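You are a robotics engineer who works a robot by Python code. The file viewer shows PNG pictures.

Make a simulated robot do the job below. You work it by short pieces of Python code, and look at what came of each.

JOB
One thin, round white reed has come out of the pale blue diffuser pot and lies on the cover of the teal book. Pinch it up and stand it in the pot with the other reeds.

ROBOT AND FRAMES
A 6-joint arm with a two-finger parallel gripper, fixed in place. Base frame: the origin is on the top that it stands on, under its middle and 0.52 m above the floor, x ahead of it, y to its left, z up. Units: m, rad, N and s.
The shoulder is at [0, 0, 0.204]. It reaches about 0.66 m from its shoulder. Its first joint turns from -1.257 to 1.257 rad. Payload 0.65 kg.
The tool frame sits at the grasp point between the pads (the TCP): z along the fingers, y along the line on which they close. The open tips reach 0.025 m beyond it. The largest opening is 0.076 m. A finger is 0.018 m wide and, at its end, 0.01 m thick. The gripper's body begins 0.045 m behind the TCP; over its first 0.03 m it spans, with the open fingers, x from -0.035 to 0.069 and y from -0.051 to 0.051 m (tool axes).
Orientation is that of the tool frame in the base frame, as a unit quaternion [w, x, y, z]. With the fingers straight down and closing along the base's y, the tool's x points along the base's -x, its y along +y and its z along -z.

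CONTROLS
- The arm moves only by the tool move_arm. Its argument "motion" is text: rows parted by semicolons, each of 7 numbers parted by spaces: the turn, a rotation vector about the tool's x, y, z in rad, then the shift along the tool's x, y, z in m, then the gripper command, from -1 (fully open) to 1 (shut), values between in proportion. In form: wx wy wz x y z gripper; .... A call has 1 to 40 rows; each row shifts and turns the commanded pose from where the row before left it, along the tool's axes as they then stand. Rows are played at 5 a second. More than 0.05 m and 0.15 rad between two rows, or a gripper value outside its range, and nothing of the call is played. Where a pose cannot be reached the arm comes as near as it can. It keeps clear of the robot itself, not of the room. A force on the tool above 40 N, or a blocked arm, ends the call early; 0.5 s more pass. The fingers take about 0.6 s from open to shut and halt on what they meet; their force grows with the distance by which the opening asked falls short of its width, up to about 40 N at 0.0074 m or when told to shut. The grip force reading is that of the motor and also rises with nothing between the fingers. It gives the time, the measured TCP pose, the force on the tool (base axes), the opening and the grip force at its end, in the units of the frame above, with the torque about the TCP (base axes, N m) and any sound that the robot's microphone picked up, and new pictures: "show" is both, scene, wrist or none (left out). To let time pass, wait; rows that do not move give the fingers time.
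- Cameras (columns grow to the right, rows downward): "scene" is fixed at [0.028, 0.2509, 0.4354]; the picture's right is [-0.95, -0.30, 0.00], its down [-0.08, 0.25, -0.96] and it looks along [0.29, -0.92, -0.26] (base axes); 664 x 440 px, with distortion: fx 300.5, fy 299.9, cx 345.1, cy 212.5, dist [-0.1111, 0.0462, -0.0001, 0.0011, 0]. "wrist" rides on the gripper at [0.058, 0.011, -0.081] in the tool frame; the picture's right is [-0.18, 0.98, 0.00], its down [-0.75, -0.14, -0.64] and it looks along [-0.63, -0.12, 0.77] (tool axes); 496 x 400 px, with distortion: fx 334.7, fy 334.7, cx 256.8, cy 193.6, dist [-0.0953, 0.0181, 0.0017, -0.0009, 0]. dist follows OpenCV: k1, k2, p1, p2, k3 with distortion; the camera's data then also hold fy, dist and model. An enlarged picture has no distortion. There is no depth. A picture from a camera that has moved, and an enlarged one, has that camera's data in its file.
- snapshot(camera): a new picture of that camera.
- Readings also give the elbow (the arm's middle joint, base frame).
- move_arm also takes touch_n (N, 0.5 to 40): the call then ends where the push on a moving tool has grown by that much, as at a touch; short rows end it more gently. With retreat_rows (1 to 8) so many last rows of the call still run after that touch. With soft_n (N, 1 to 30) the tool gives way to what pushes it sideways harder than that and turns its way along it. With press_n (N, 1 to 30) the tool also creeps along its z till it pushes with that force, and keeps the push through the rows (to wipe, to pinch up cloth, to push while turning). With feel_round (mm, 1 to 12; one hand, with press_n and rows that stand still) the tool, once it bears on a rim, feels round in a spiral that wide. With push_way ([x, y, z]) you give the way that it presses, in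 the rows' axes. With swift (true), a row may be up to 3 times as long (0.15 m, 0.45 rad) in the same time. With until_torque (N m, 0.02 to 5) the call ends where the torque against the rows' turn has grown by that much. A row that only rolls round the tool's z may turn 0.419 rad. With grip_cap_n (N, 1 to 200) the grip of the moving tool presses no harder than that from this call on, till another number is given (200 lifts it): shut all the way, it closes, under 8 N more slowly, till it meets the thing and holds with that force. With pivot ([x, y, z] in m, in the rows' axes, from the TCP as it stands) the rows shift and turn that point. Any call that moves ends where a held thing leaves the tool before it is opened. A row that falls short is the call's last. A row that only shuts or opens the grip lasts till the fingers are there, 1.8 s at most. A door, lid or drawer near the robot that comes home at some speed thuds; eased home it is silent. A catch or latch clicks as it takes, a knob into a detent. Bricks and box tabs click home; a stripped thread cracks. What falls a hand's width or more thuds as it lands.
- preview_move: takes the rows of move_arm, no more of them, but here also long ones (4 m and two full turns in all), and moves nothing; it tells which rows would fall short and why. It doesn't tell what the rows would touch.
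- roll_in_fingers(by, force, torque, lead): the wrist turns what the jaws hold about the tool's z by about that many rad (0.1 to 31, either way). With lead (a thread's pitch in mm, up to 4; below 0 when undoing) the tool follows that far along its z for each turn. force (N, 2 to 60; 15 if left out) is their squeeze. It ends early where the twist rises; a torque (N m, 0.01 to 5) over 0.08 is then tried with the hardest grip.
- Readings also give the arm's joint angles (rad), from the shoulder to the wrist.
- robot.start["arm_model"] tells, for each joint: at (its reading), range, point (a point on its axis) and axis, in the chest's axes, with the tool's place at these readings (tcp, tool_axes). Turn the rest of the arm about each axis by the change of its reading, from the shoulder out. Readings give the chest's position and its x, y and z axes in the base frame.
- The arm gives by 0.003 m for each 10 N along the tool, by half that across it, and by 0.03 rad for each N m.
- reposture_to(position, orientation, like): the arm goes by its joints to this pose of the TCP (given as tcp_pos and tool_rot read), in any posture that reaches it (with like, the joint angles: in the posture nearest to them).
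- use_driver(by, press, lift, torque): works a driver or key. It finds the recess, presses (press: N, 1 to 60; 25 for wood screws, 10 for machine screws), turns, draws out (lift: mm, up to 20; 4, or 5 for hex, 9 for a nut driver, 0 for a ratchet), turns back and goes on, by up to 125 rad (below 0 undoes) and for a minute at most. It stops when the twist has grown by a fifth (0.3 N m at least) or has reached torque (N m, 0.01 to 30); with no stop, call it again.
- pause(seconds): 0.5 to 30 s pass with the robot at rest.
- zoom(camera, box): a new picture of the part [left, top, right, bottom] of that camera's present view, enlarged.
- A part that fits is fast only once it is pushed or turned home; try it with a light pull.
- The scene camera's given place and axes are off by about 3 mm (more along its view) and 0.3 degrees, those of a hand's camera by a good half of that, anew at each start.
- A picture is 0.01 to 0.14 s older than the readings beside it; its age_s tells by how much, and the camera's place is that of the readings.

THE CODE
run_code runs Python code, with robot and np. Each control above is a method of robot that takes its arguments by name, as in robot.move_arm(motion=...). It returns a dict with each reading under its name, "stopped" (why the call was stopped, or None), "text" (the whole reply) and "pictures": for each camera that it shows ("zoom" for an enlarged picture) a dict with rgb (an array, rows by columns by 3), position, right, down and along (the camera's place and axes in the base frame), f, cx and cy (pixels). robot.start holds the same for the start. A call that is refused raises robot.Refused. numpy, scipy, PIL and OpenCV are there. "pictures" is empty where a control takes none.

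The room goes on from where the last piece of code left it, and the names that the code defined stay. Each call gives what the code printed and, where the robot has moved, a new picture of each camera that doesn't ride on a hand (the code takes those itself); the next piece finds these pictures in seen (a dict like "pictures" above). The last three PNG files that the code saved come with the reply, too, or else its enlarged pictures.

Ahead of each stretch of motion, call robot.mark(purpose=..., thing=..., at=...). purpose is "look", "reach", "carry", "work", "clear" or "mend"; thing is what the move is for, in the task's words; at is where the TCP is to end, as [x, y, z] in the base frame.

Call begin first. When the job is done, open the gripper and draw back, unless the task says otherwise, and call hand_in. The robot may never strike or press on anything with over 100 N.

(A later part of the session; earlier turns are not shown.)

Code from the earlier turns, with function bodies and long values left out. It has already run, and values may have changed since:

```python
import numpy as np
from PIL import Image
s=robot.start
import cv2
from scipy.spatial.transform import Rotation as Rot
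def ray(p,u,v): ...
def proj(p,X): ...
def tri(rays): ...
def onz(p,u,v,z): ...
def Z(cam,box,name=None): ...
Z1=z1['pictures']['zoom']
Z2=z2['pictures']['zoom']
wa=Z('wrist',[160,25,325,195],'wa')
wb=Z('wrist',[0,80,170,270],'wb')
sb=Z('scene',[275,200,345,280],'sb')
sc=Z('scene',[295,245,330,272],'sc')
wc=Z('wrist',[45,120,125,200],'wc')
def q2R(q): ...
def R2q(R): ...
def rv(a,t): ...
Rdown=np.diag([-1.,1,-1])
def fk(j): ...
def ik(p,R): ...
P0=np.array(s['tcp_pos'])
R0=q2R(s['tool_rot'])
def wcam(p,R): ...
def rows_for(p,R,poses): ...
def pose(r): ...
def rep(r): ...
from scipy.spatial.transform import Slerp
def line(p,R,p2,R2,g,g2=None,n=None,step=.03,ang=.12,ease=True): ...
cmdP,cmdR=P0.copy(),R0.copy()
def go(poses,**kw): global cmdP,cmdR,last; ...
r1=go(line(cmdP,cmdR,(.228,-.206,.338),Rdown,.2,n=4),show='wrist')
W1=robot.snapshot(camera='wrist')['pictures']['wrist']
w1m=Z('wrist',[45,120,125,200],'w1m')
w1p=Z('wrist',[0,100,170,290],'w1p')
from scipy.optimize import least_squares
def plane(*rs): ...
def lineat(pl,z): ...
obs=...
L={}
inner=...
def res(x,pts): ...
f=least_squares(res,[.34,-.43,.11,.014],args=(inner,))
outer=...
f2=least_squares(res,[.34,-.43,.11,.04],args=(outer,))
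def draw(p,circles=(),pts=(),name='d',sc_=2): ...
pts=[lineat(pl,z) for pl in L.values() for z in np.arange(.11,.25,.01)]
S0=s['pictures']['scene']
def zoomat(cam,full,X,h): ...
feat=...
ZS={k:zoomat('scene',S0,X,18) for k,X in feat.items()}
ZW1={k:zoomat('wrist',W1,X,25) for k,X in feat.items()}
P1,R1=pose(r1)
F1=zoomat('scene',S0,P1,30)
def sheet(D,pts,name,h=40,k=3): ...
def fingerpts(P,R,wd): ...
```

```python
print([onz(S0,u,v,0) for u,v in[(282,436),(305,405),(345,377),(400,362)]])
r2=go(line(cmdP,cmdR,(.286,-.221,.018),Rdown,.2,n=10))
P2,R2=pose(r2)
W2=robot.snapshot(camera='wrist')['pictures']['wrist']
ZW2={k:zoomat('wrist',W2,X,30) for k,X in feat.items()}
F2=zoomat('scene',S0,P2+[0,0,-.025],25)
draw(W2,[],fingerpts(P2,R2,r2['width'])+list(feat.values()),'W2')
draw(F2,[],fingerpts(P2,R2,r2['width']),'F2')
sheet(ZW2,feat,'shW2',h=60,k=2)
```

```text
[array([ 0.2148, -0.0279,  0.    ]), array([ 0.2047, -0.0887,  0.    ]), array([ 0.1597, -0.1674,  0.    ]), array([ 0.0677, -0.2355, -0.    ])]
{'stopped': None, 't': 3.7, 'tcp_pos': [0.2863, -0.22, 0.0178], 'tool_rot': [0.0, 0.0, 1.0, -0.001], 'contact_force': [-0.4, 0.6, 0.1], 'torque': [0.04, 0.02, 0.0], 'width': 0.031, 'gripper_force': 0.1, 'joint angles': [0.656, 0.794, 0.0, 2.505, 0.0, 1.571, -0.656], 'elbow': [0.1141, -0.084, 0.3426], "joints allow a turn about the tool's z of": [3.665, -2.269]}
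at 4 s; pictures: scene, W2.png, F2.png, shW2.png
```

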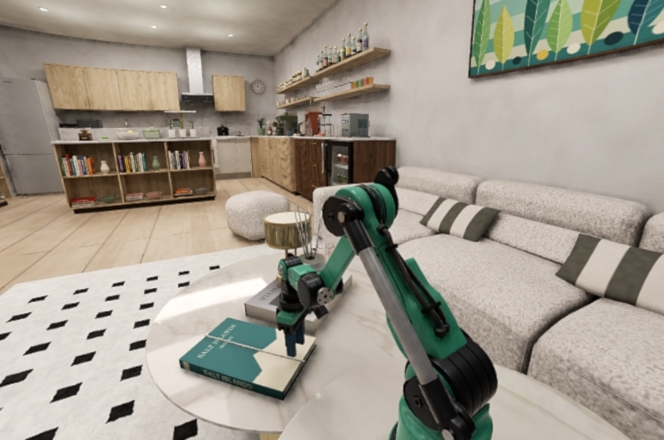

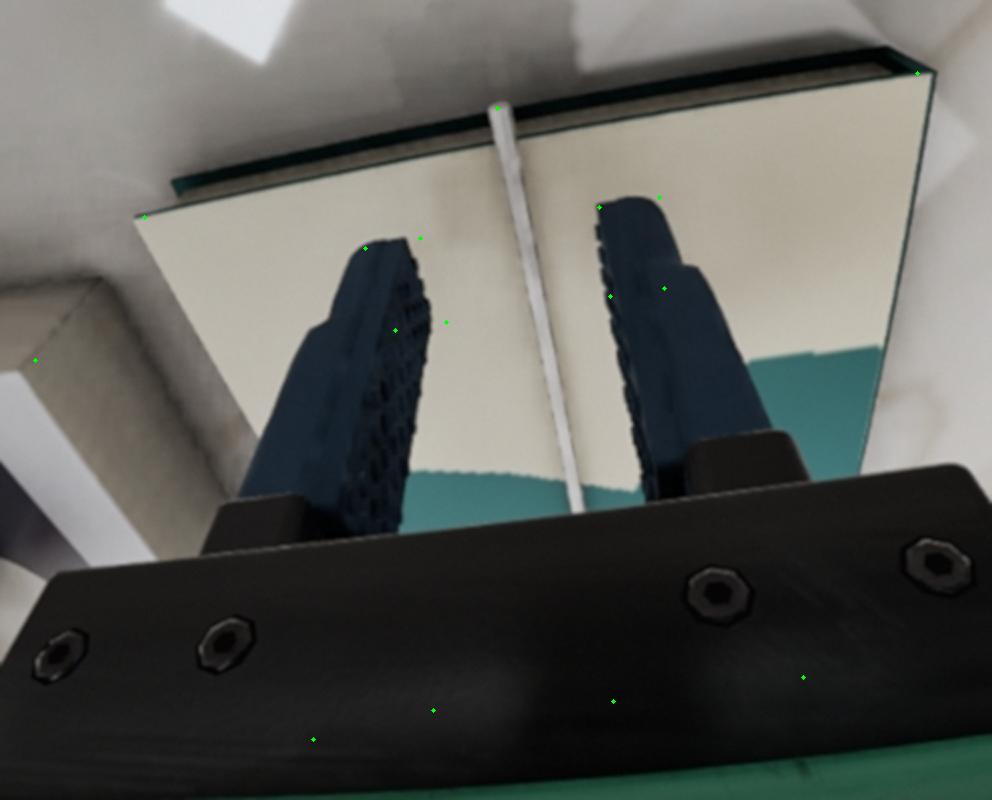

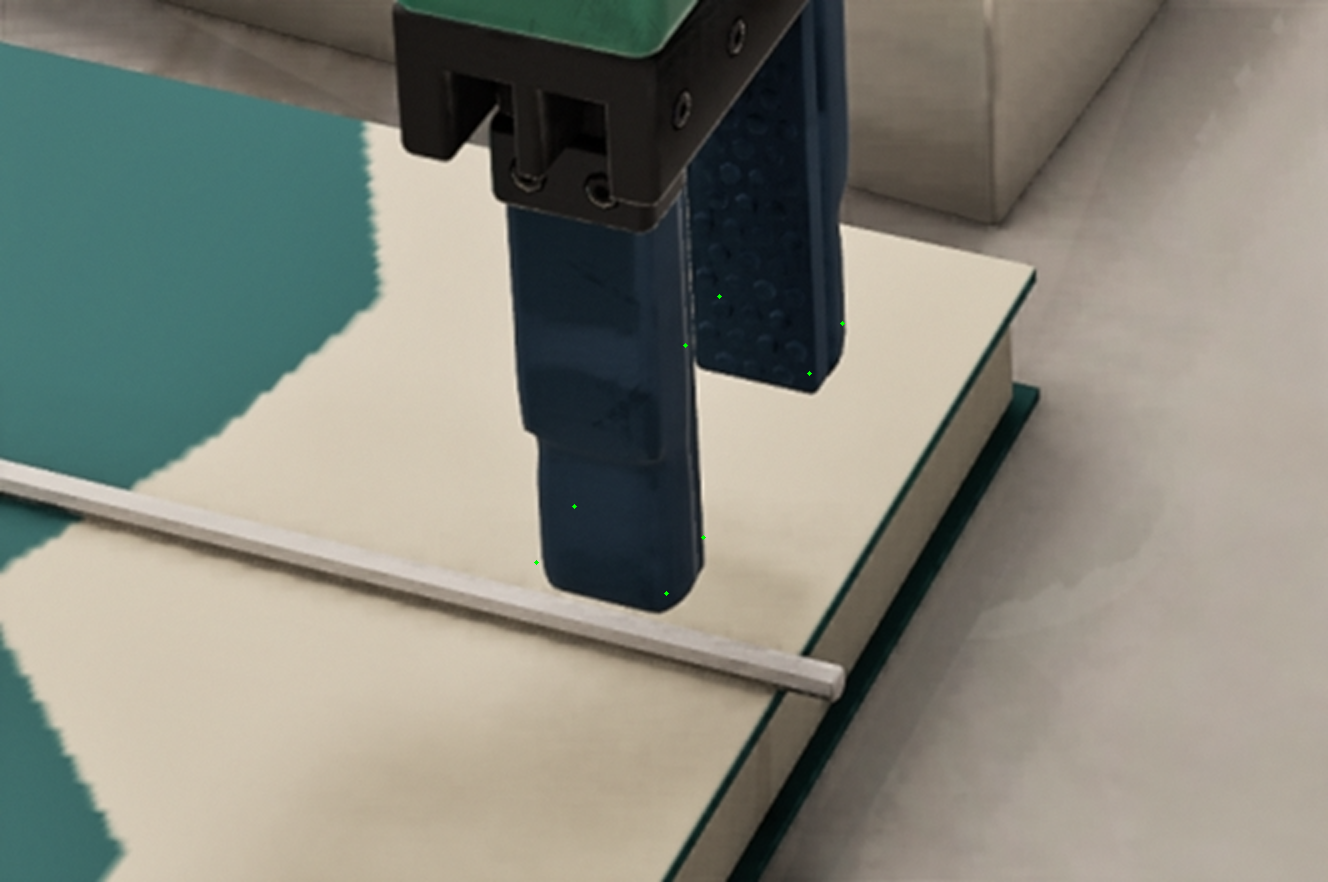

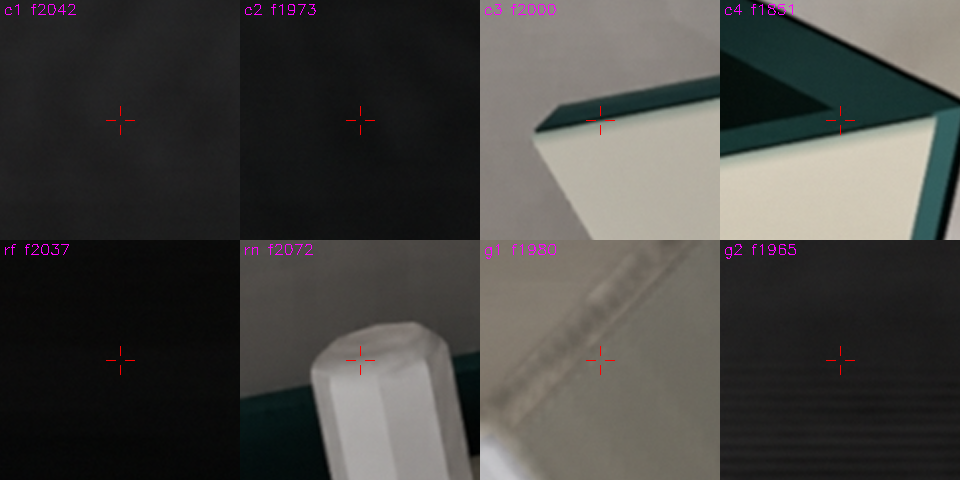

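```python
O=[]
def add(D,kind,Rt,offs):
    for k,o in offs.items(): O.append((k,D[k],kind,Rt,proj(D[k],feat[k])+np.array(o),1.5 if k not in('rf','g1') else 3))
add(ZS,'s',None,{'c1':(.3,2),'c3':(1,2.7),'c4':(0,-1.7),'rf':(1.7,-1.7),'rn':(1.7,-.7),'g1':(2.3,-1.7)})
add(ZW1,'w',R1,{'c1':(3.3,12),'c3':(1.3,2),'c4':(-1.3,7),'rf':(3.3,12.7),'rn':(0,4.7),'g1':(2.3,4.7)})
add(ZW2,'w',R2,{'c3':(-33.5,7),'c4':(48.5,-1.5),'rn':(10,-4),'g1':(-52.5,35)})
O=[(k,p,kd,Rt,uv,sg_*(2 if Rt is R2 else 1)) for k,p,kd,Rt,uv,sg_ in O]
for k,uv in {'c1':(191,376),'c3':(91,81),'c4':(343,30),'rn':(212,45),'rf':(286,365)}.items(): O.append((k,wa,'w',R0,np.array(uv,float),1.))
for k,a,b in[('tB',(329,20),(13,360)),('tD',(248,48),(168,360)),('tE',(308,61),(141,305))]:
    O.append((k,sb,'s',None,np.array(a,float),1.5));O.append((k,w1p,'w',R1,np.array(b,float),1.5))
    feat[k]=tri([ray(sb,*a),ray(w1p,*b)])[0]
O.append(('tB',wb,'w',R0,np.array((51,350.)),1.5))
keys=sorted({o[0] for o in O})
FO=[(F1,'s',None,P1,R1,.031,-1,(398,328),2),(F2,'s',None,P2,R2,.031,-1,(406,197),2),(W2,'w',R2,P2,R2,.031,-1,(202.3,118.8),1.5),(W2,'w',R2,P2,R2,.031,1,(298.3,101.8),1.5)]
def corr(p,kind,Rt,x):
    q=dict(p)
    if kind=='s': dp=x[0:3];dR=Rot.from_rotvec(x[3:6]).as_matrix()
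    else: dp=Rt@x[6:9];dR=Rot.from_rotvec(Rt@x[9:12]).as_matrix()
    q['position']=p['position']+dp
    for k in('right','down','along'): q[k]=dR@p[k]
    return q
def kindof(p): return ('s',None) if p is sc else ('w',R1)
extra=[]
def resid(x):
    r=list(x[0:3]/.003)+list(x[3:6]/.005)+list(x[6:9]/.0017)+list(x[9:12]/.003)
    X={k:x[20+3*i:23+3*i] for i,k in enumerate(keys)}
    for k,p,kd,Rt,uv,sg_ in O: r+=list((proj(corr(p,kd,Rt,x),X[k])-uv)/sg_)
    r+=list((x[12:15]-[0,.0005,0])/[.0005,.001,.0005])
    for p,kd,Rt,P,R,wd,sy,uv,sg_ in FO:
        r+=list((proj(corr(p,kd,Rt,x),P+R@np.array([.009+x[12],sy*(wd/2+x[13]),.025+x[14]]))-uv)/sg_)
    for pts,rad,sg_ in((inner,x[18],.0005),(outer,x[19],.001)):
        for p,u,v in pts: r.append((np.hypot(*(onz(corr(p,*kindof(p),x),u,v,x[17])-x[15:18])[:2])-rad)/sg_)
    r+=[(X['c1'][2]-X['c3'][2])/.0002,(X['c4'][2]-X['c3'][2])/.0002,(X['rf'][2]-X['rn'][2])/.0002,(X['rn'][2]-X['c3'][2]-.00225)/.0005]
    for e in extra: r+=list(e(x,X))
    return np.array(r)
x0=np.r_[np.zeros(15),.342,-.4336,.104,.0135,.038,np.concatenate([feat[k] for k in keys])]
def solve(x0):
    B=least_squares(resid,x0,x_scale=.001);x=B.x;sd=np.sqrt(np.diag(np.linalg.inv(B.jac.T@B.jac)))
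    print('chi2',2*B.cost,len(B.fun)-len(x));print('scene',x[:6],sd[:6]);print('wrist',x[6:12],sd[6:12]);print('finger',x[12:15]);print('mouth',x[15:20],sd[15:20])
    for i,k in enumerate(keys): print(k,x[20+3*i:23+3*i],sd[20+3*i:23+3*i])
    n=20+3*len(keys)
    if len(x)>n: print('more',x[n:],sd[n:])
    return x,B
xb,B=solve(x0);print(B.fun.round(1))
```

```text
chi2 48.8794283810231 63
scene [-0.0012  0.0011 -0.0002 -0.0063 -0.0017  0.0012] [0.0013 0.0012 0.0012 0.0019 0.0012 0.0024]
wrist [-0.0003  0.0011 -0.0006 -0.0025  0.0035 -0.0008] [0.0006 0.0004 0.0009 0.0007 0.0005 0.0022]
finger [-0.      0.0011  0.0001]
mouth [ 0.3364 -0.4236  0.1135  0.0128  0.0365] [0.0008 0.0007 0.0009 0.0001 0.0003]
c1 [ 0.5301 -0.3021 -0.0354] [0.0009 0.0008 0.0009]
c3 [ 0.2737 -0.3023 -0.0354] [0.0007 0.0005 0.0009]
c4 [ 0.2734 -0.134  -0.0353] [0.0007 0.0004 0.0009]
g1 [ 0.2954 -0.336  -0.0163] [0.0008 0.0009 0.0012]
rf [ 0.5325 -0.2175 -0.0332] [0.001  0.0008 0.0009]
rn [ 0.2657 -0.2181 -0.0332] [0.0006 0.0004 0.0009]
tB [ 0.35   -0.457   0.2535] [0.0016 0.0023 0.0014]
tD [ 0.3614 -0.3933  0.254 ] [0.0015 0.0018 0.0013]
tE [ 0.3286 -0.3853  0.2528] [0.0014 0.0017 0.0012]
[-0.4  0.4 -0.1 -1.3 -0.3  0.2 -0.2  0.6 -0.4 -0.8  1.2 -0.3  0.4  0.1
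  0.5 -0.9 -0.3  0.4  0.9 -0.1 -0.3  0.2 -0.3  0.3  0.4 -0.3  0.8 -0.4
  0.5 -0.4  0.9 -1.1  0.2 -0.6 -0.1 -0.2  0.2  0.3 -0.5 -0.2  0.   0.4
 -0.2  0.2 -0.3  1.9 -0.7  0.4 -0.8  0.9 -1.4 -0.  -0.   2.4  0.2  0.1
  0.2  0.1  0.1  0.1  0.   0.1 -0.6 -0.3 -0.2 -0.5 -0.1  0.1 -0.   0.6
  0.1  1.4 -0.1 -0.6  0.4  0.4  0.3  0.1  0.6  1.7  1.5 -0.1 -0.2 -0.9
 -1.2  1.  -0.3  0.2 -0.3  0.1 -0.7 -0.4 -0.5  0.6  0.4 -0.3  0.2 -1.8
  1.4  0.   0.3 -0.6  0.7  0.5 -0.  -1.4 -0.   0.5 -0.1 -0.1]
at 4 s; pictures: none, as the robot has not moved
```

```python
robot.mark(purpose='reach',thing='white reed on the teal book',at=[.284,-.218,-.0102])
Rg=rv([0,0,1],.002)@Rdown
zs=[.013,.008,.003,-.001,-.0045,-.007,-.0082]+list(np.arange(-.009,-.0145,-.0006))
ps=[]
for i,z in enumerate(zs):
    t=min(1,(i+1)/4);ps.append((np.array([.286-.002*t,-.221+.0026*t,z]),Rg,.2+.28*min(1,(i+1)/2)))
r3=go(ps,touch_n=2.5)
P3,R3=pose(r3)
W3=robot.snapshot(camera='wrist')['pictures']['wrist']
w3=Z('wrist',[190,60,320,170],'w3')
F3=zoomat('scene',S0,P3+[0,0,-.02],18);Image.fromarray(F3['rgb']).save('F3.png')
```

```text
{'stopped': "stopped in row 13: the force on the tool changed by as much as was asked; the commanded pose now lies on the row's line, as far along as the tool got", 't': 6.9, 'tcp_pos': [0.2857, -0.2182, -0.0118], 'tool_rot': [0.0, 0.0, 1.0, -0.001], 'contact_force': [-0.7, 0.9, 0.1], 'torque': [-0.03, 0.03, 0.02], 'width': 0.0199, 'gripper_force': 0.0, 'joint angles': [0.654, 0.908, 0.0, 2.613, 0.0, 1.571, -0.653], 'elbow': [0.1244, -0.0964, 0.3274], "joints allow a turn about the tool's z of": [3.665, -2.269], 'stopped in row 13': "the force on the tool changed by as much as was asked; the commanded pose now lies on the row's line, as far along as the tool got"}
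at 7 s; pictures: scene, w3.png, F3.png
```

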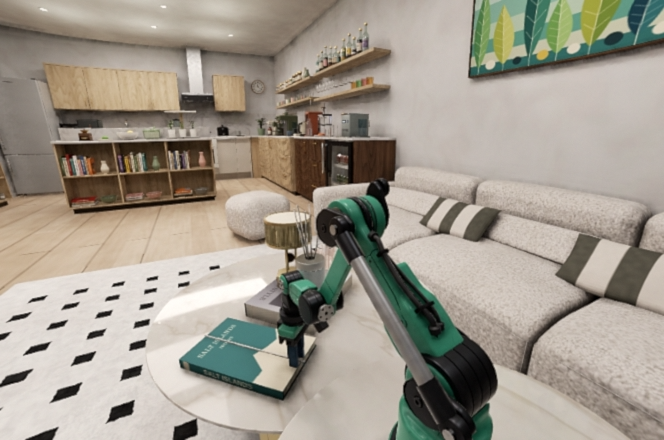

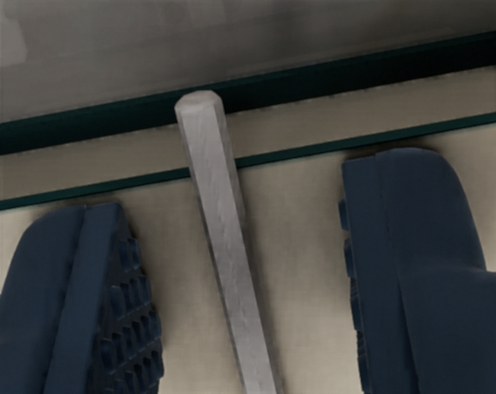

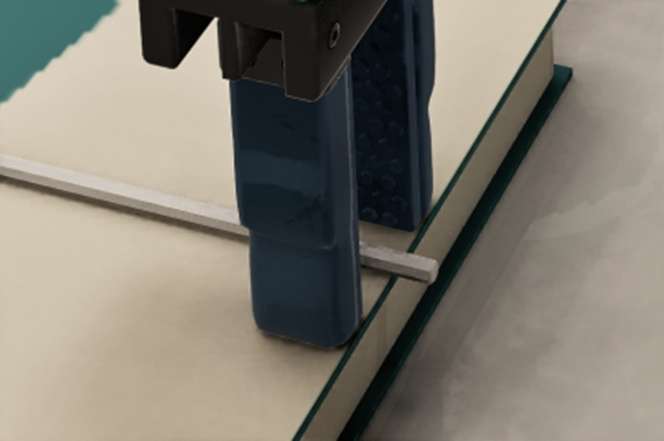

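```python
r4=go([(cmdP,cmdR,1.)],grip_cap_n=18)
P4,R4=pose(r4)
w4=Z('wrist',[190,60,320,170],'w4')
W4=robot.snapshot(camera='wrist')['pictures']['wrist'];Image.fromarray(W4['rgb']).save('W4.png')
s4=Z('scene',[195,310,320,380],'s4')
```

```text
{'stopped': None, 't': 8.0, 'tcp_pos': [0.2841, -0.2184, -0.0119], 'tool_rot': [0.0, 0.0, 1.0, -0.001], 'contact_force': [0.3, 0.9, 0.0], 'mean force': [0.1, -0.06, 0.35], 'torque': [0.05, 0.01, -0.01], 'width': 0.0034, 'gripper_force': 16.2, 'joint angles': [0.656, 0.908, 0.0, 2.615, 0.0, 1.571, -0.654], 'elbow': [0.1244, -0.0964, 0.3274], "joints allow a turn about the tool's z of": [3.665, -2.269]}
at 8 s; pictures: scene, w4.png, W4.png, s4.png
```

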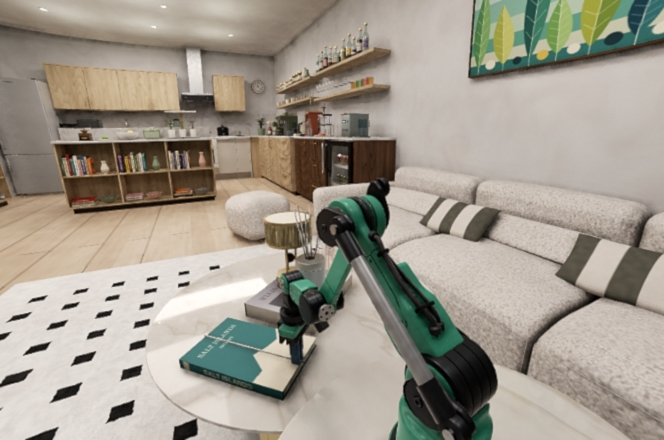

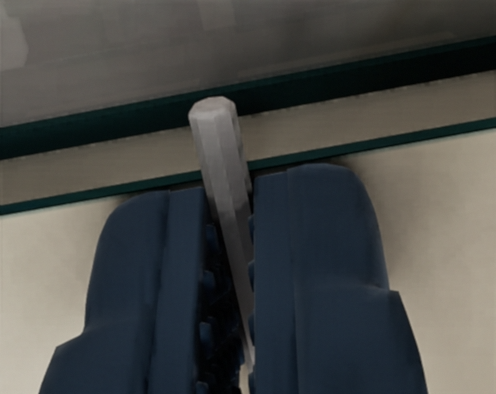

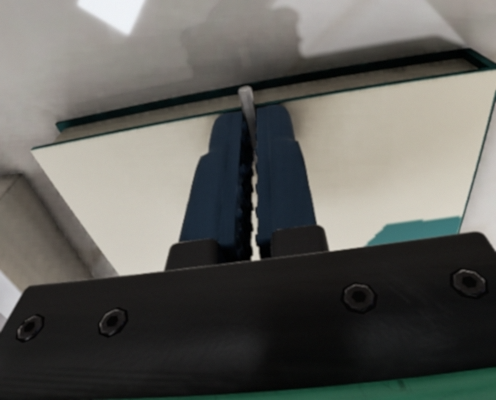

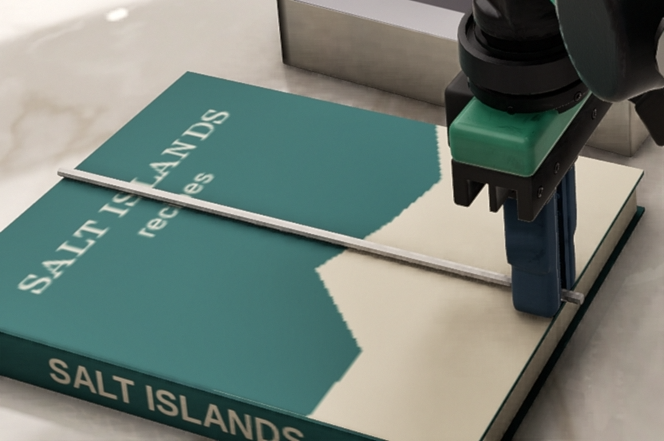

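```python
robot.mark(purpose='carry',thing='white reed to the diffuser pot',at=[.31,-.40,.24])
ps=[(cmdP+[0,0,dz],cmdR,1.) for dz in(.003,.01,.025,.045,.07,.095,.115,.125)]
r5=go(ps)
P5,R5=pose(r5)
w5=Z('wrist',[190,60,320,170],'w5')
Xf={k:xb[20+3*i:23+3*i] for i,k in enumerate(keys)}
tipT=np.array([-(.5328-.2841),0,.0228]);endT=np.array([.2841-.2657,0,.0228])
def cs(p): return corr(p,'s',None,xb)
T5={'tip':zoomat('scene',S0,P5+R5@tipT,18),'end':zoomat('scene',S0,P5+R5@endT,18)}
sheet({k:cs(p) for k,p in T5.items()},{'tip':P5+R5@tipT,'end':P5+R5@endT},'T5')
s5=Z('scene',[185,255,320,345],'s5')
```

```text
{'stopped': None, 't': 10.0, 'tcp_pos': [0.2849, -0.2187, 0.1141], 'tool_rot': [0.0, 0.0, 1.0, -0.001], 'contact_force': [0.8, -0.6, -0.7], 'torque': [-0.02, 0.01, 0.01], 'width': 0.0034, 'gripper_force': 16.3, 'joint angles': [0.656, 0.452, 0.0, 2.115, 0.0, 1.571, -0.656], 'elbow': [0.0673, -0.0499, 0.383], "joints allow a turn about the tool's z of": [3.665, -2.269]}
at 10 s; pictures: scene, w5.png, T5.png, s5.png
```

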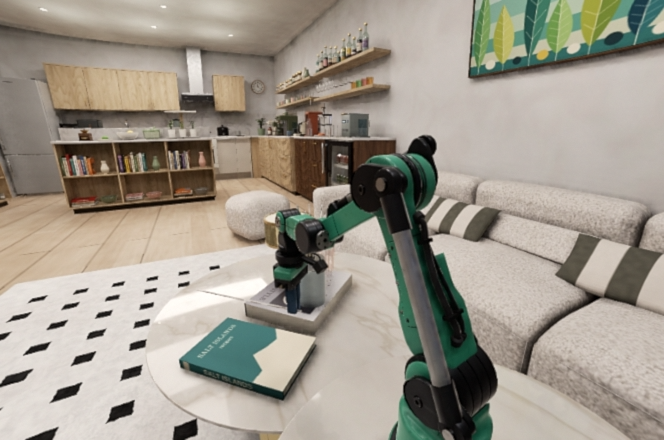

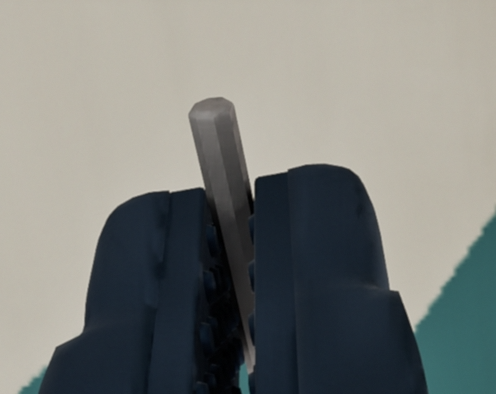

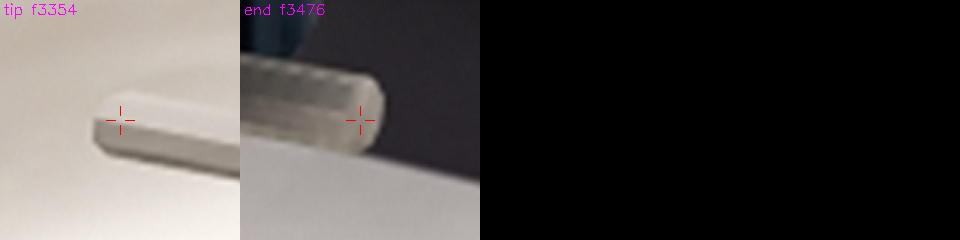

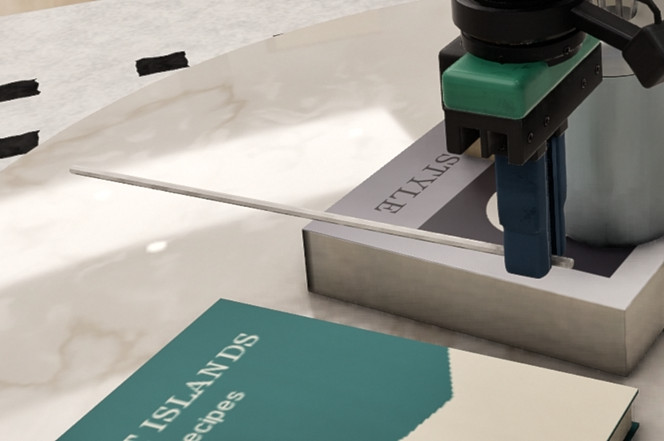

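```python
extra=[lambda x,X:[(X['c3'][2]+.0370)/.0004]]
xb,B=solve(xb)
M=xb[15:18].copy();Rm=xb[18]
def cam(p):
    if any(p is q for q in(sb,sc,Z1,Z2)): return corr(p,'s',None,xb)
    return corr(p,'w',R1,xb)
topobs={'A':[(sb,400,29),(wb,8,298)],'B':[(sb,329,20),(w1p,13,360)],'C':[(sb,265,29)],'D':[(sb,248,48),(w1p,168,360)],'E':[(sb,308,61),(w1p,141,305)]}
RL={}
for k,(a,b) in obs.items():
    def rr(x):
        T=x[:3];Q=np.r_[x[3:5],M[2]];d=(T-Q)/np.linalg.norm(T-Q);r=[]
        for p,u,v in a+b:
            o,e=ray(cam(p),u,v);n=np.cross(d,e);r.append((Q-o)@n/np.linalg.norm(n)/.0004)
        for p,u,v in topobs[k]: r+=list((proj(cam(p),T)-[u,v])/1.5)
        r+=[(T[2]-.2525)/.001,(np.hypot(*(Q-M)[:2])-.0105)/.001]
        return r
    T0=onz(cam(sb),*topobs[k][0][1:],.2525)
    ff=least_squares(rr,np.r_[T0,(M+(T0-M)*.27)[:2]],x_scale=.001);T=ff.x[:3];Q=np.r_[ff.x[3:5],M[2]];RL[k]=(T,Q)
    pol=lambda v:(round(np.hypot(v[0],v[1])*1e3,1),round(np.degrees(np.arctan2(v[1],v[0]))))
    print(k,T,[pol(Q+(T-Q)*(z-Q[2])/(T[2]-Q[2])-M) for z in(.2525,.112,.09,.06,.03,-.01)],round(2*ff.cost,1))
pts=[Q+(T-Q)*t for T,Q in RL.values() for t in np.linspace(-.14,1,17)]
draw(cam(sc),[np.r_[M,Rm],np.r_[M,xb[19]]],pts,'d1');draw(cam(w1m),[np.r_[M,Rm],np.r_[M,xb[19]]],pts,'d2')
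im=np.full((300,1500,3),255,np.uint8)
for i,z in enumerate((.112,.09,.06,.03,-.01)):
    c=np.array([150+300*i,150]);cv2.circle(im,tuple(int(v) for v in c),int(Rm*8000),(0,0,0),1)
    for k,(T,Q) in RL.items():
        v=(Q+(T-Q)*(z-Q[2])/(T[2]-Q[2])-M)*8000;q=(int(c[0]+v[0]),int(c[1]-v[1]));cv2.circle(im,q,18,(200,0,0),1);cv2.putText(im,k,(q[0]-5,q[1]+5),0,.5,(0,0,0),1)
Image.fromarray(im).save('sec.png')
```

```text
chi2 51.57656396173892 64
scene [-0.0012  0.0011 -0.     -0.0052 -0.0013  0.0013] [0.0013 0.0012 0.0012 0.0018 0.0012 0.0024]
wrist [-0.0006  0.0009  0.0005 -0.0025  0.0035 -0.0009] [0.0006 0.0004 0.0005 0.0007 0.0005 0.0022]
finger [0.     0.0009 0.0004]
mouth [ 0.3367 -0.4237  0.1126  0.0128  0.0365] [0.0008 0.0007 0.0006 0.0001 0.0003]
c1 [ 0.5307 -0.3023 -0.0367] [0.0008 0.0007 0.0004]
c3 [ 0.2741 -0.3027 -0.0367] [0.0006 0.0004 0.0004]
c4 [ 0.2738 -0.1342 -0.0366] [0.0006 0.0004 0.0004]
g1 [ 0.2958 -0.3362 -0.0175] [0.0008 0.0009 0.001 ]
rf [ 0.533  -0.2176 -0.0345] [0.0009 0.0008 0.0005]
rn [ 0.2661 -0.2184 -0.0345] [0.0006 0.0004 0.0005]
tB [ 0.35   -0.4566  0.2528] [0.0016 0.0023 0.0014]
tD [ 0.3614 -0.393   0.2533] [0.0015 0.0018 0.0012]
tE [ 0.3286 -0.385   0.2521] [0.0014 0.0017 0.0012]
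A [ 0.3112 -0.4514  0.2525] [(np.float64(37.6), -133), (np.float64(10.9), -168), (np.float64(8.5), 168), (np.float64(8.8), 126), (np.float64(12.8), 99), (np.float64(20.0), 84)] 2.2
B [ 0.3504 -0.4574  0.2525] [(np.float64(36.4), -68), (np.float64(10.4), -84), (np.float64(6.7), -98), (np.float64(4.0), -155), (np.float64(7.1), 152), (np.float64(14.0), 135)] 0.3
C [ 0.3705 -0.4283  0.2531] [(np.float64(34.1), -8), (np.float64(10.6), -28), (np.float64(7.5), -42), (np.float64(5.1), -85), (np.float64(7.0), -133), (np.float64(12.8), -156)] 1.1
D [ 0.3618 -0.3934  0.2529] [(np.float64(39.2), 50), (np.float64(11.3), 36), (np.float64(7.3), 24), (np.float64(3.8), -33), (np.float64(7.1), -91), (np.float64(14.6), -109)] 2.8
E [ 0.328  -0.3843  0.2525] [(np.float64(40.3), 102), (np.float64(9.9), 77), (np.float64(6.3), 52), (np.float64(6.4), -12), (np.float64(11.5), -42), (np.float64(20.0), -54)] 2.2
at 10 s; pictures: d1.png, d2.png, sec.png
```

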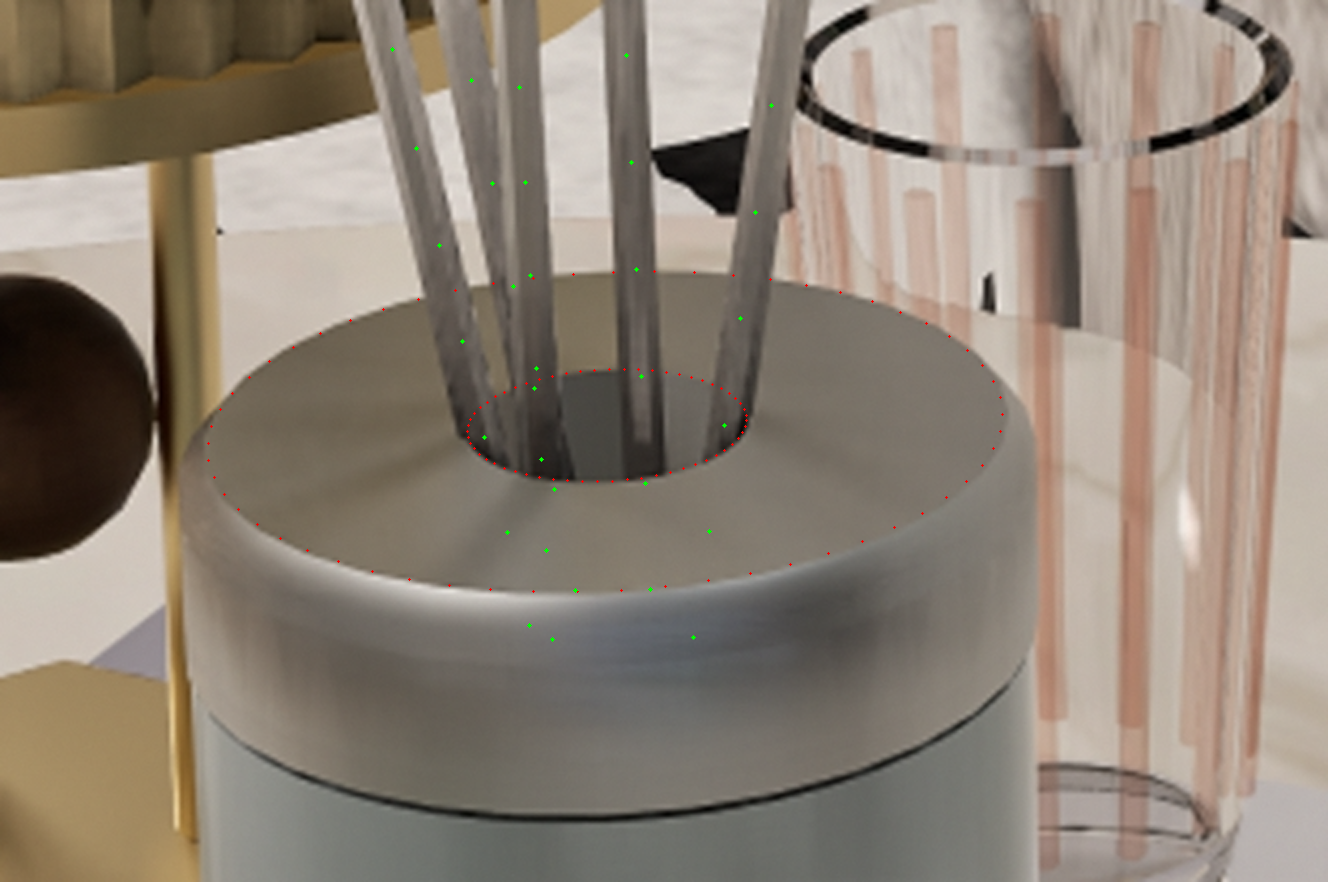

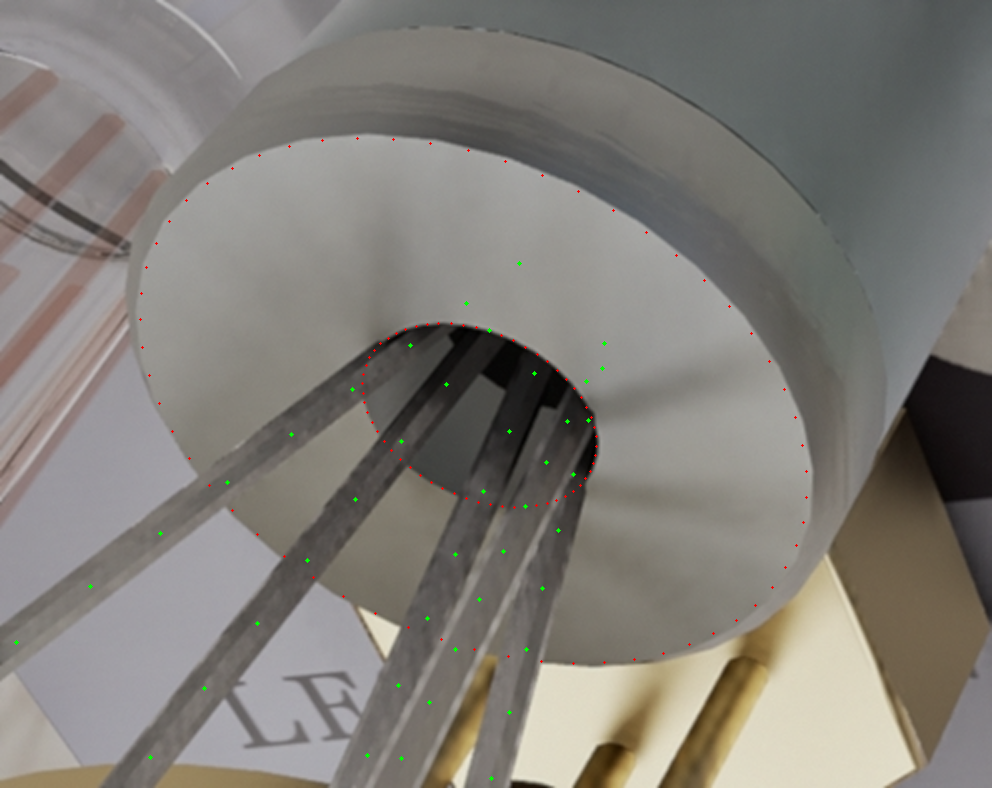

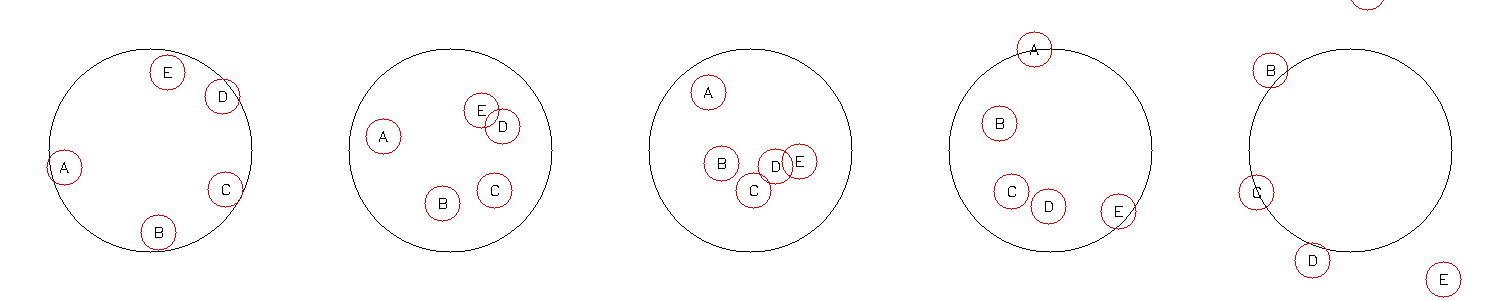

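```python
lb=onz(cam(Z2),279,272,-.0175);print('lamp base',lb)
o,d=ray(cam(sb),211,95);t=(np.array(lb[:2])-o[:2])@d[:2]/(d[:2]@d[:2]);lt=o+t*d;print('lamp top',lt,'r',133/1633*t)
gl=tri([ray(cam(sb),419,250),ray(cam(wb),66,186)])[0];print('glass',gl)
tipT=np.array([-.2493,0,.0228]);endT=np.array([.018,0,.0228])
def Rfor(up,az):
    up=np.array(up,float)/np.linalg.norm(up);z=np.array([np.cos(az),np.sin(az),0]);z[2]=-(z@up)/up[2];z/=np.linalg.norm(z)
    return np.column_stack([up,np.cross(z,up),z])
slope=np.array([-.144,-.005,1]);Q0=M+[-.0042,.0045,0]
AZ=np.radians(-37)
Ri=Rfor(slope,AZ)
def online(z): return Q0+slope*(z-M[2])
def tcp_for(tip,R): return tip-R@tipT
for z in(.14,.11,.05,-.012): print(z,tcp_for(online(z),Ri),ik(tcp_for(online(z),Ri),Ri))
def cyl(X,c,r,top):
    a=np.maximum(np.hypot(*(X[:,:2]-c[:2]).T)-r,0);b=np.maximum(X[:,2]-top,0);return np.hypot(a,b).min()
RP=np.array([Q+(T-Q)*t for T,Q in RL.values() for t in np.linspace(0,1,60)])
hand=np.array([[x,y,z] for x in(-.035,0,.035,.08) for y in(-.051,0,.051) for z in(-.045,-.1,-.166)]+[[x,y,z] for x in(-.011,.011) for y in(-.017,.017) for z in(-.03,-.01,.005)]+[[x,y,.025] for x in(-.009,.009) for y in(-.012,.012)])
def clear(p,R):
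    X=p+np.array([tipT+(endT-tipT)*t for t in np.linspace(0,1,100)])@R.T;H=p+hand@R.T;A=np.vstack([X,H])
    return np.array([np.linalg.norm(X[:,None]-RP,axis=2).min(),np.linalg.norm(H[:,None]-RP,axis=2).min(),cyl(A,lt,.075,lt[2]+.003),cyl(A,M,.041,M[2]),cyl(A,gl,.03,gl[2])])
def ss(t,a=0,b=1):
    u=np.clip((t-a)/(b-a),0,1);return u*u*(3-2*u)
def bez(c,t):
    c=[np.array(x,float) for x in c]
    while len(c)>1: c=[a+(b-a)*t for a,b in zip(c[:-1],c[1:])]
    return c[0]
ZH=.132
Ph=tcp_for(online(ZH),Ri);ja=ik(cmdP,cmdR);jb=ik(Ph,Ri)
wa_=cmdP-.166*cmdR[:,2];wb_=Ph-.166*Ri[:,2]
def path(t):
    wc_=bez([wa_,wa_+[-.03,.02,.08],wb_+[-.045,.10,.07],wb_+[-.045,.075,.06],wb_],t)
    u=np.clip(t/.88,0,1);u=1-(1-u)**1.6
    j=ja+(jb-ja)*u
    j[0]=-np.arctan2(wc_[1],wc_[0]);R=fk(j)[1];return wc_+.166*R[:,2],R
def resample(path,n):
    T=np.linspace(0,1,600);Pp=[path(t) for t in T]
    c=[0]+[np.linalg.norm([np.linalg.norm(Rot.from_matrix(a[1].T@b[1]).as_rotvec())/.14,np.linalg.norm(a[0]-b[0])/.035]) for a,b in zip(Pp[:-1],Pp[1:])]
    c=np.cumsum(c);v=np.minimum(1,np.minimum((np.arange(n)+1)/3,(n-np.arange(n))/6));u=np.cumsum(v)/v.sum()
    return [(*path(t),1.) for t in np.interp(u*c[-1],c,T)]
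carry=resample(path,36);pp,RR=cmdP,cmdR
for p,R,g in carry:
    print(p.round(3),(p+R@tipT).round(3),ik(p,R)[[0,1,3,4,5,6]].round(2),clear(p,R).round(3),round(np.linalg.norm(p-pp),3),round(np.linalg.norm(Rot.from_matrix(RR.T@R).as_rotvec()),3));pp,RR=p,R
print(robot.preview_move(motion=rows_for(cmdP,cmdR,carry))['text'])
```

```text
lamp base [ 0.4377 -0.4986 -0.0175]
lamp top [ 0.4391 -0.4978  0.1961] r 0.07235982227875949
glass [ 0.3336 -0.5284  0.1088]
0.14 [ 0.2749 -0.4069  0.3842] [1.1353 0.2132 0.     1.7438 1.8046 0.5011 1.4547]
0.11 [ 0.2792 -0.4068  0.3542] [1.1237 0.2578 0.     1.8878 1.8097 0.4898 1.449 ]
0.05 [ 0.2878 -0.4065  0.2942] [1.1007 0.4076 0.     2.1687 1.8204 0.4674 1.4369]
-0.012 [ 0.2968 -0.4062  0.2322] [1.0774 0.6343 0.     2.4345 1.8324 0.445  1.4236]
[ 0.289 -0.216  0.116] [ 0.539 -0.223  0.099] [ 0.65  0.45  2.11  0.02  1.56 -0.62] [0.196 0.119 0.183 0.125 0.236] 0.005 0.041
[ 0.296 -0.211  0.121] [ 0.545 -0.233  0.117] [ 0.65  0.43  2.1   0.07  1.53 -0.57] [0.197 0.12  0.184 0.129 0.239] 0.01 0.081
[ 0.305 -0.205  0.13 ] [ 0.551 -0.249  0.143] [ 0.66  0.39  2.07  0.14  1.48 -0.48] [0.197 0.12  0.186 0.135 0.244] 0.014 0.123
[ 0.313 -0.199  0.139] [ 0.552 -0.266  0.166] [ 0.66  0.36  2.05  0.21  1.44 -0.4 ] [0.195 0.121 0.179 0.141 0.248] 0.014 0.123
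[ 0.32  -0.194  0.15 ] [ 0.55  -0.284  0.188] [ 0.67  0.32  2.02  0.28  1.4  -0.32] [0.189 0.122 0.165 0.147 0.253] 0.014 0.124
[ 0.326 -0.189  0.161] [ 0.544 -0.303  0.207] [ 0.67  0.29  2.    0.35  1.36 -0.24] [0.18  0.125 0.147 0.153 0.258] 0.013 0.124
[ 0.331 -0.186  0.172] [ 0.535 -0.322  0.224] [ 0.68  0.25  1.98  0.41  1.32 -0.17] [0.168 0.128 0.128 0.159 0.263] 0.013 0.124
[ 0.336 -0.183  0.184] [ 0.523 -0.34   0.238] [ 0.69  0.22  1.95  0.48  1.29 -0.09] [0.153 0.132 0.111 0.166 0.265] 0.013 0.124
[ 0.339 -0.181  0.197] [ 0.509 -0.358  0.249] [ 0.7   0.18  1.93  0.54  1.25 -0.02] [0.137 0.137 0.095 0.172 0.254] 0.013 0.124
[ 0.342 -0.18   0.21 ] [ 0.493 -0.375  0.257] [0.71 0.15 1.9  0.6  1.21 0.05] [0.119 0.142 0.083 0.17  0.242] 0.013 0.124
[ 0.344 -0.181  0.223] [ 0.475 -0.39   0.263] [0.73 0.11 1.88 0.66 1.18 0.12] [0.101 0.146 0.074 0.167 0.227] 0.013 0.124
[ 0.346 -0.182  0.236] [ 0.456 -0.405  0.265] [0.74 0.08 1.85 0.72 1.14 0.19] [0.083 0.148 0.069 0.163 0.213] 0.013 0.124
[ 0.346 -0.184  0.249] [ 0.436 -0.417  0.266] [0.76 0.05 1.82 0.78 1.1  0.26] [0.064 0.151 0.067 0.159 0.199] 0.013 0.124
[ 0.346 -0.187  0.262] [ 0.416 -0.427  0.264] [0.77 0.02 1.8  0.84 1.07 0.33] [0.046 0.154 0.065 0.154 0.185] 0.013 0.124
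[ 0.345 -0.191  0.275] [ 0.395 -0.435  0.261] [ 0.79 -0.01  1.77  0.9   1.04  0.4 ] [0.025 0.157 0.062 0.149 0.172] 0.014 0.124
[ 0.344 -0.195  0.288] [ 0.375 -0.442  0.256] [ 0.81 -0.04  1.75  0.96  1.    0.46] [0.006 0.16  0.057 0.143 0.161] 0.014 0.123
[ 0.341 -0.201  0.301] [ 0.356 -0.446  0.249] [ 0.83 -0.06  1.73  1.01  0.97  0.53] [0.007 0.161 0.055 0.136 0.151] 0.014 0.123
[ 0.338 -0.208  0.313] [ 0.338 -0.447  0.241] [ 0.85 -0.09  1.7   1.07  0.94  0.59] [0.014 0.162 0.057 0.129 0.142] 0.014 0.123
[ 0.335 -0.215  0.325] [ 0.321 -0.447  0.233] [ 0.87 -0.11  1.68  1.12  0.9   0.66] [0.004 0.162 0.063 0.121 0.135] 0.014 0.122
[ 0.33  -0.223  0.336] [ 0.306 -0.445  0.224] [ 0.89 -0.13  1.66  1.18  0.87  0.72] [0.008 0.163 0.073 0.112 0.129] 0.015 0.122
[ 0.325 -0.231  0.347] [ 0.293 -0.442  0.216] [ 0.91 -0.14  1.64  1.23  0.84  0.78] [0.02  0.165 0.083 0.103 0.125] 0.015 0.121
[ 0.32  -0.241  0.358] [ 0.281 -0.437  0.207] [ 0.94 -0.16  1.62  1.28  0.81  0.84] [0.029 0.164 0.094 0.096 0.124] 0.015 0.121
[ 0.313 -0.25   0.367] [ 0.272 -0.431  0.199] [ 0.96 -0.17  1.61  1.34  0.78  0.91] [0.037 0.161 0.105 0.089 0.124] 0.015 0.121
[ 0.307 -0.261  0.376] [ 0.266 -0.424  0.191] [ 0.98 -0.18  1.59  1.39  0.75  0.97] [0.043 0.16  0.114 0.084 0.125] 0.015 0.12
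[ 0.3   -0.272  0.385] [ 0.261 -0.416  0.184] [ 1.01 -0.18  1.58  1.44  0.71  1.03] [0.049 0.159 0.121 0.079 0.128] 0.015 0.12
[ 0.292 -0.283  0.392] [ 0.26  -0.408  0.178] [ 1.03 -0.18  1.58  1.49  0.68  1.09] [0.052 0.159 0.126 0.075 0.131] 0.015 0.12
[ 0.284 -0.295  0.399] [ 0.261 -0.4    0.173] [ 1.05 -0.18  1.57  1.54  0.65  1.15] [0.055 0.159 0.128 0.072 0.134] 0.015 0.12
[ 0.277 -0.307  0.404] [ 0.264 -0.393  0.169] [ 1.07 -0.17  1.57  1.6   0.62  1.21] [0.055 0.16  0.129 0.068 0.136] 0.015 0.12
[ 0.269 -0.32   0.408] [ 0.271 -0.386  0.167] [ 1.09 -0.15  1.58  1.65  0.59  1.27] [0.054 0.16  0.127 0.064 0.138] 0.016 0.12
[ 0.263 -0.334  0.41 ] [ 0.28  -0.382  0.165] [ 1.11 -0.12  1.59  1.7   0.56  1.33] [0.05  0.161 0.122 0.06  0.138] 0.016 0.119
[ 0.258 -0.35   0.41 ] [ 0.293 -0.38   0.164] [ 1.13 -0.08  1.62  1.75  0.53  1.39] [0.043 0.159 0.113 0.055 0.136] 0.017 0.117
[ 0.256 -0.366  0.405] [ 0.306 -0.383  0.161] [ 1.14 -0.02  1.66  1.79  0.5   1.44] [0.033 0.154 0.101 0.049 0.129] 0.017 0.089
[ 0.262 -0.383  0.395] [ 0.315 -0.396  0.151] [1.14 0.07 1.71 1.81 0.5  1.45] [0.022 0.143 0.085 0.039 0.112] 0.02 0.025
[ 0.269 -0.395  0.386] [ 0.322 -0.408  0.142] [1.14 0.14 1.75 1.81 0.5  1.45] [0.014 0.128 0.073 0.029 0.097] 0.017 0.002
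[ 0.274 -0.403  0.379] [ 0.327 -0.416  0.135] [1.13 0.2  1.77 1.81 0.5  1.45] [0.012 0.118 0.064 0.023 0.087] 0.011 0.002
[ 0.276 -0.407  0.376] [ 0.33  -0.419  0.132] [1.13 0.22 1.78 1.81 0.5  1.45] [0.012 0.113 0.06  0.019 0.083] 0.006 0.001
every row is in reach
at 10 s; pictures: scene
```

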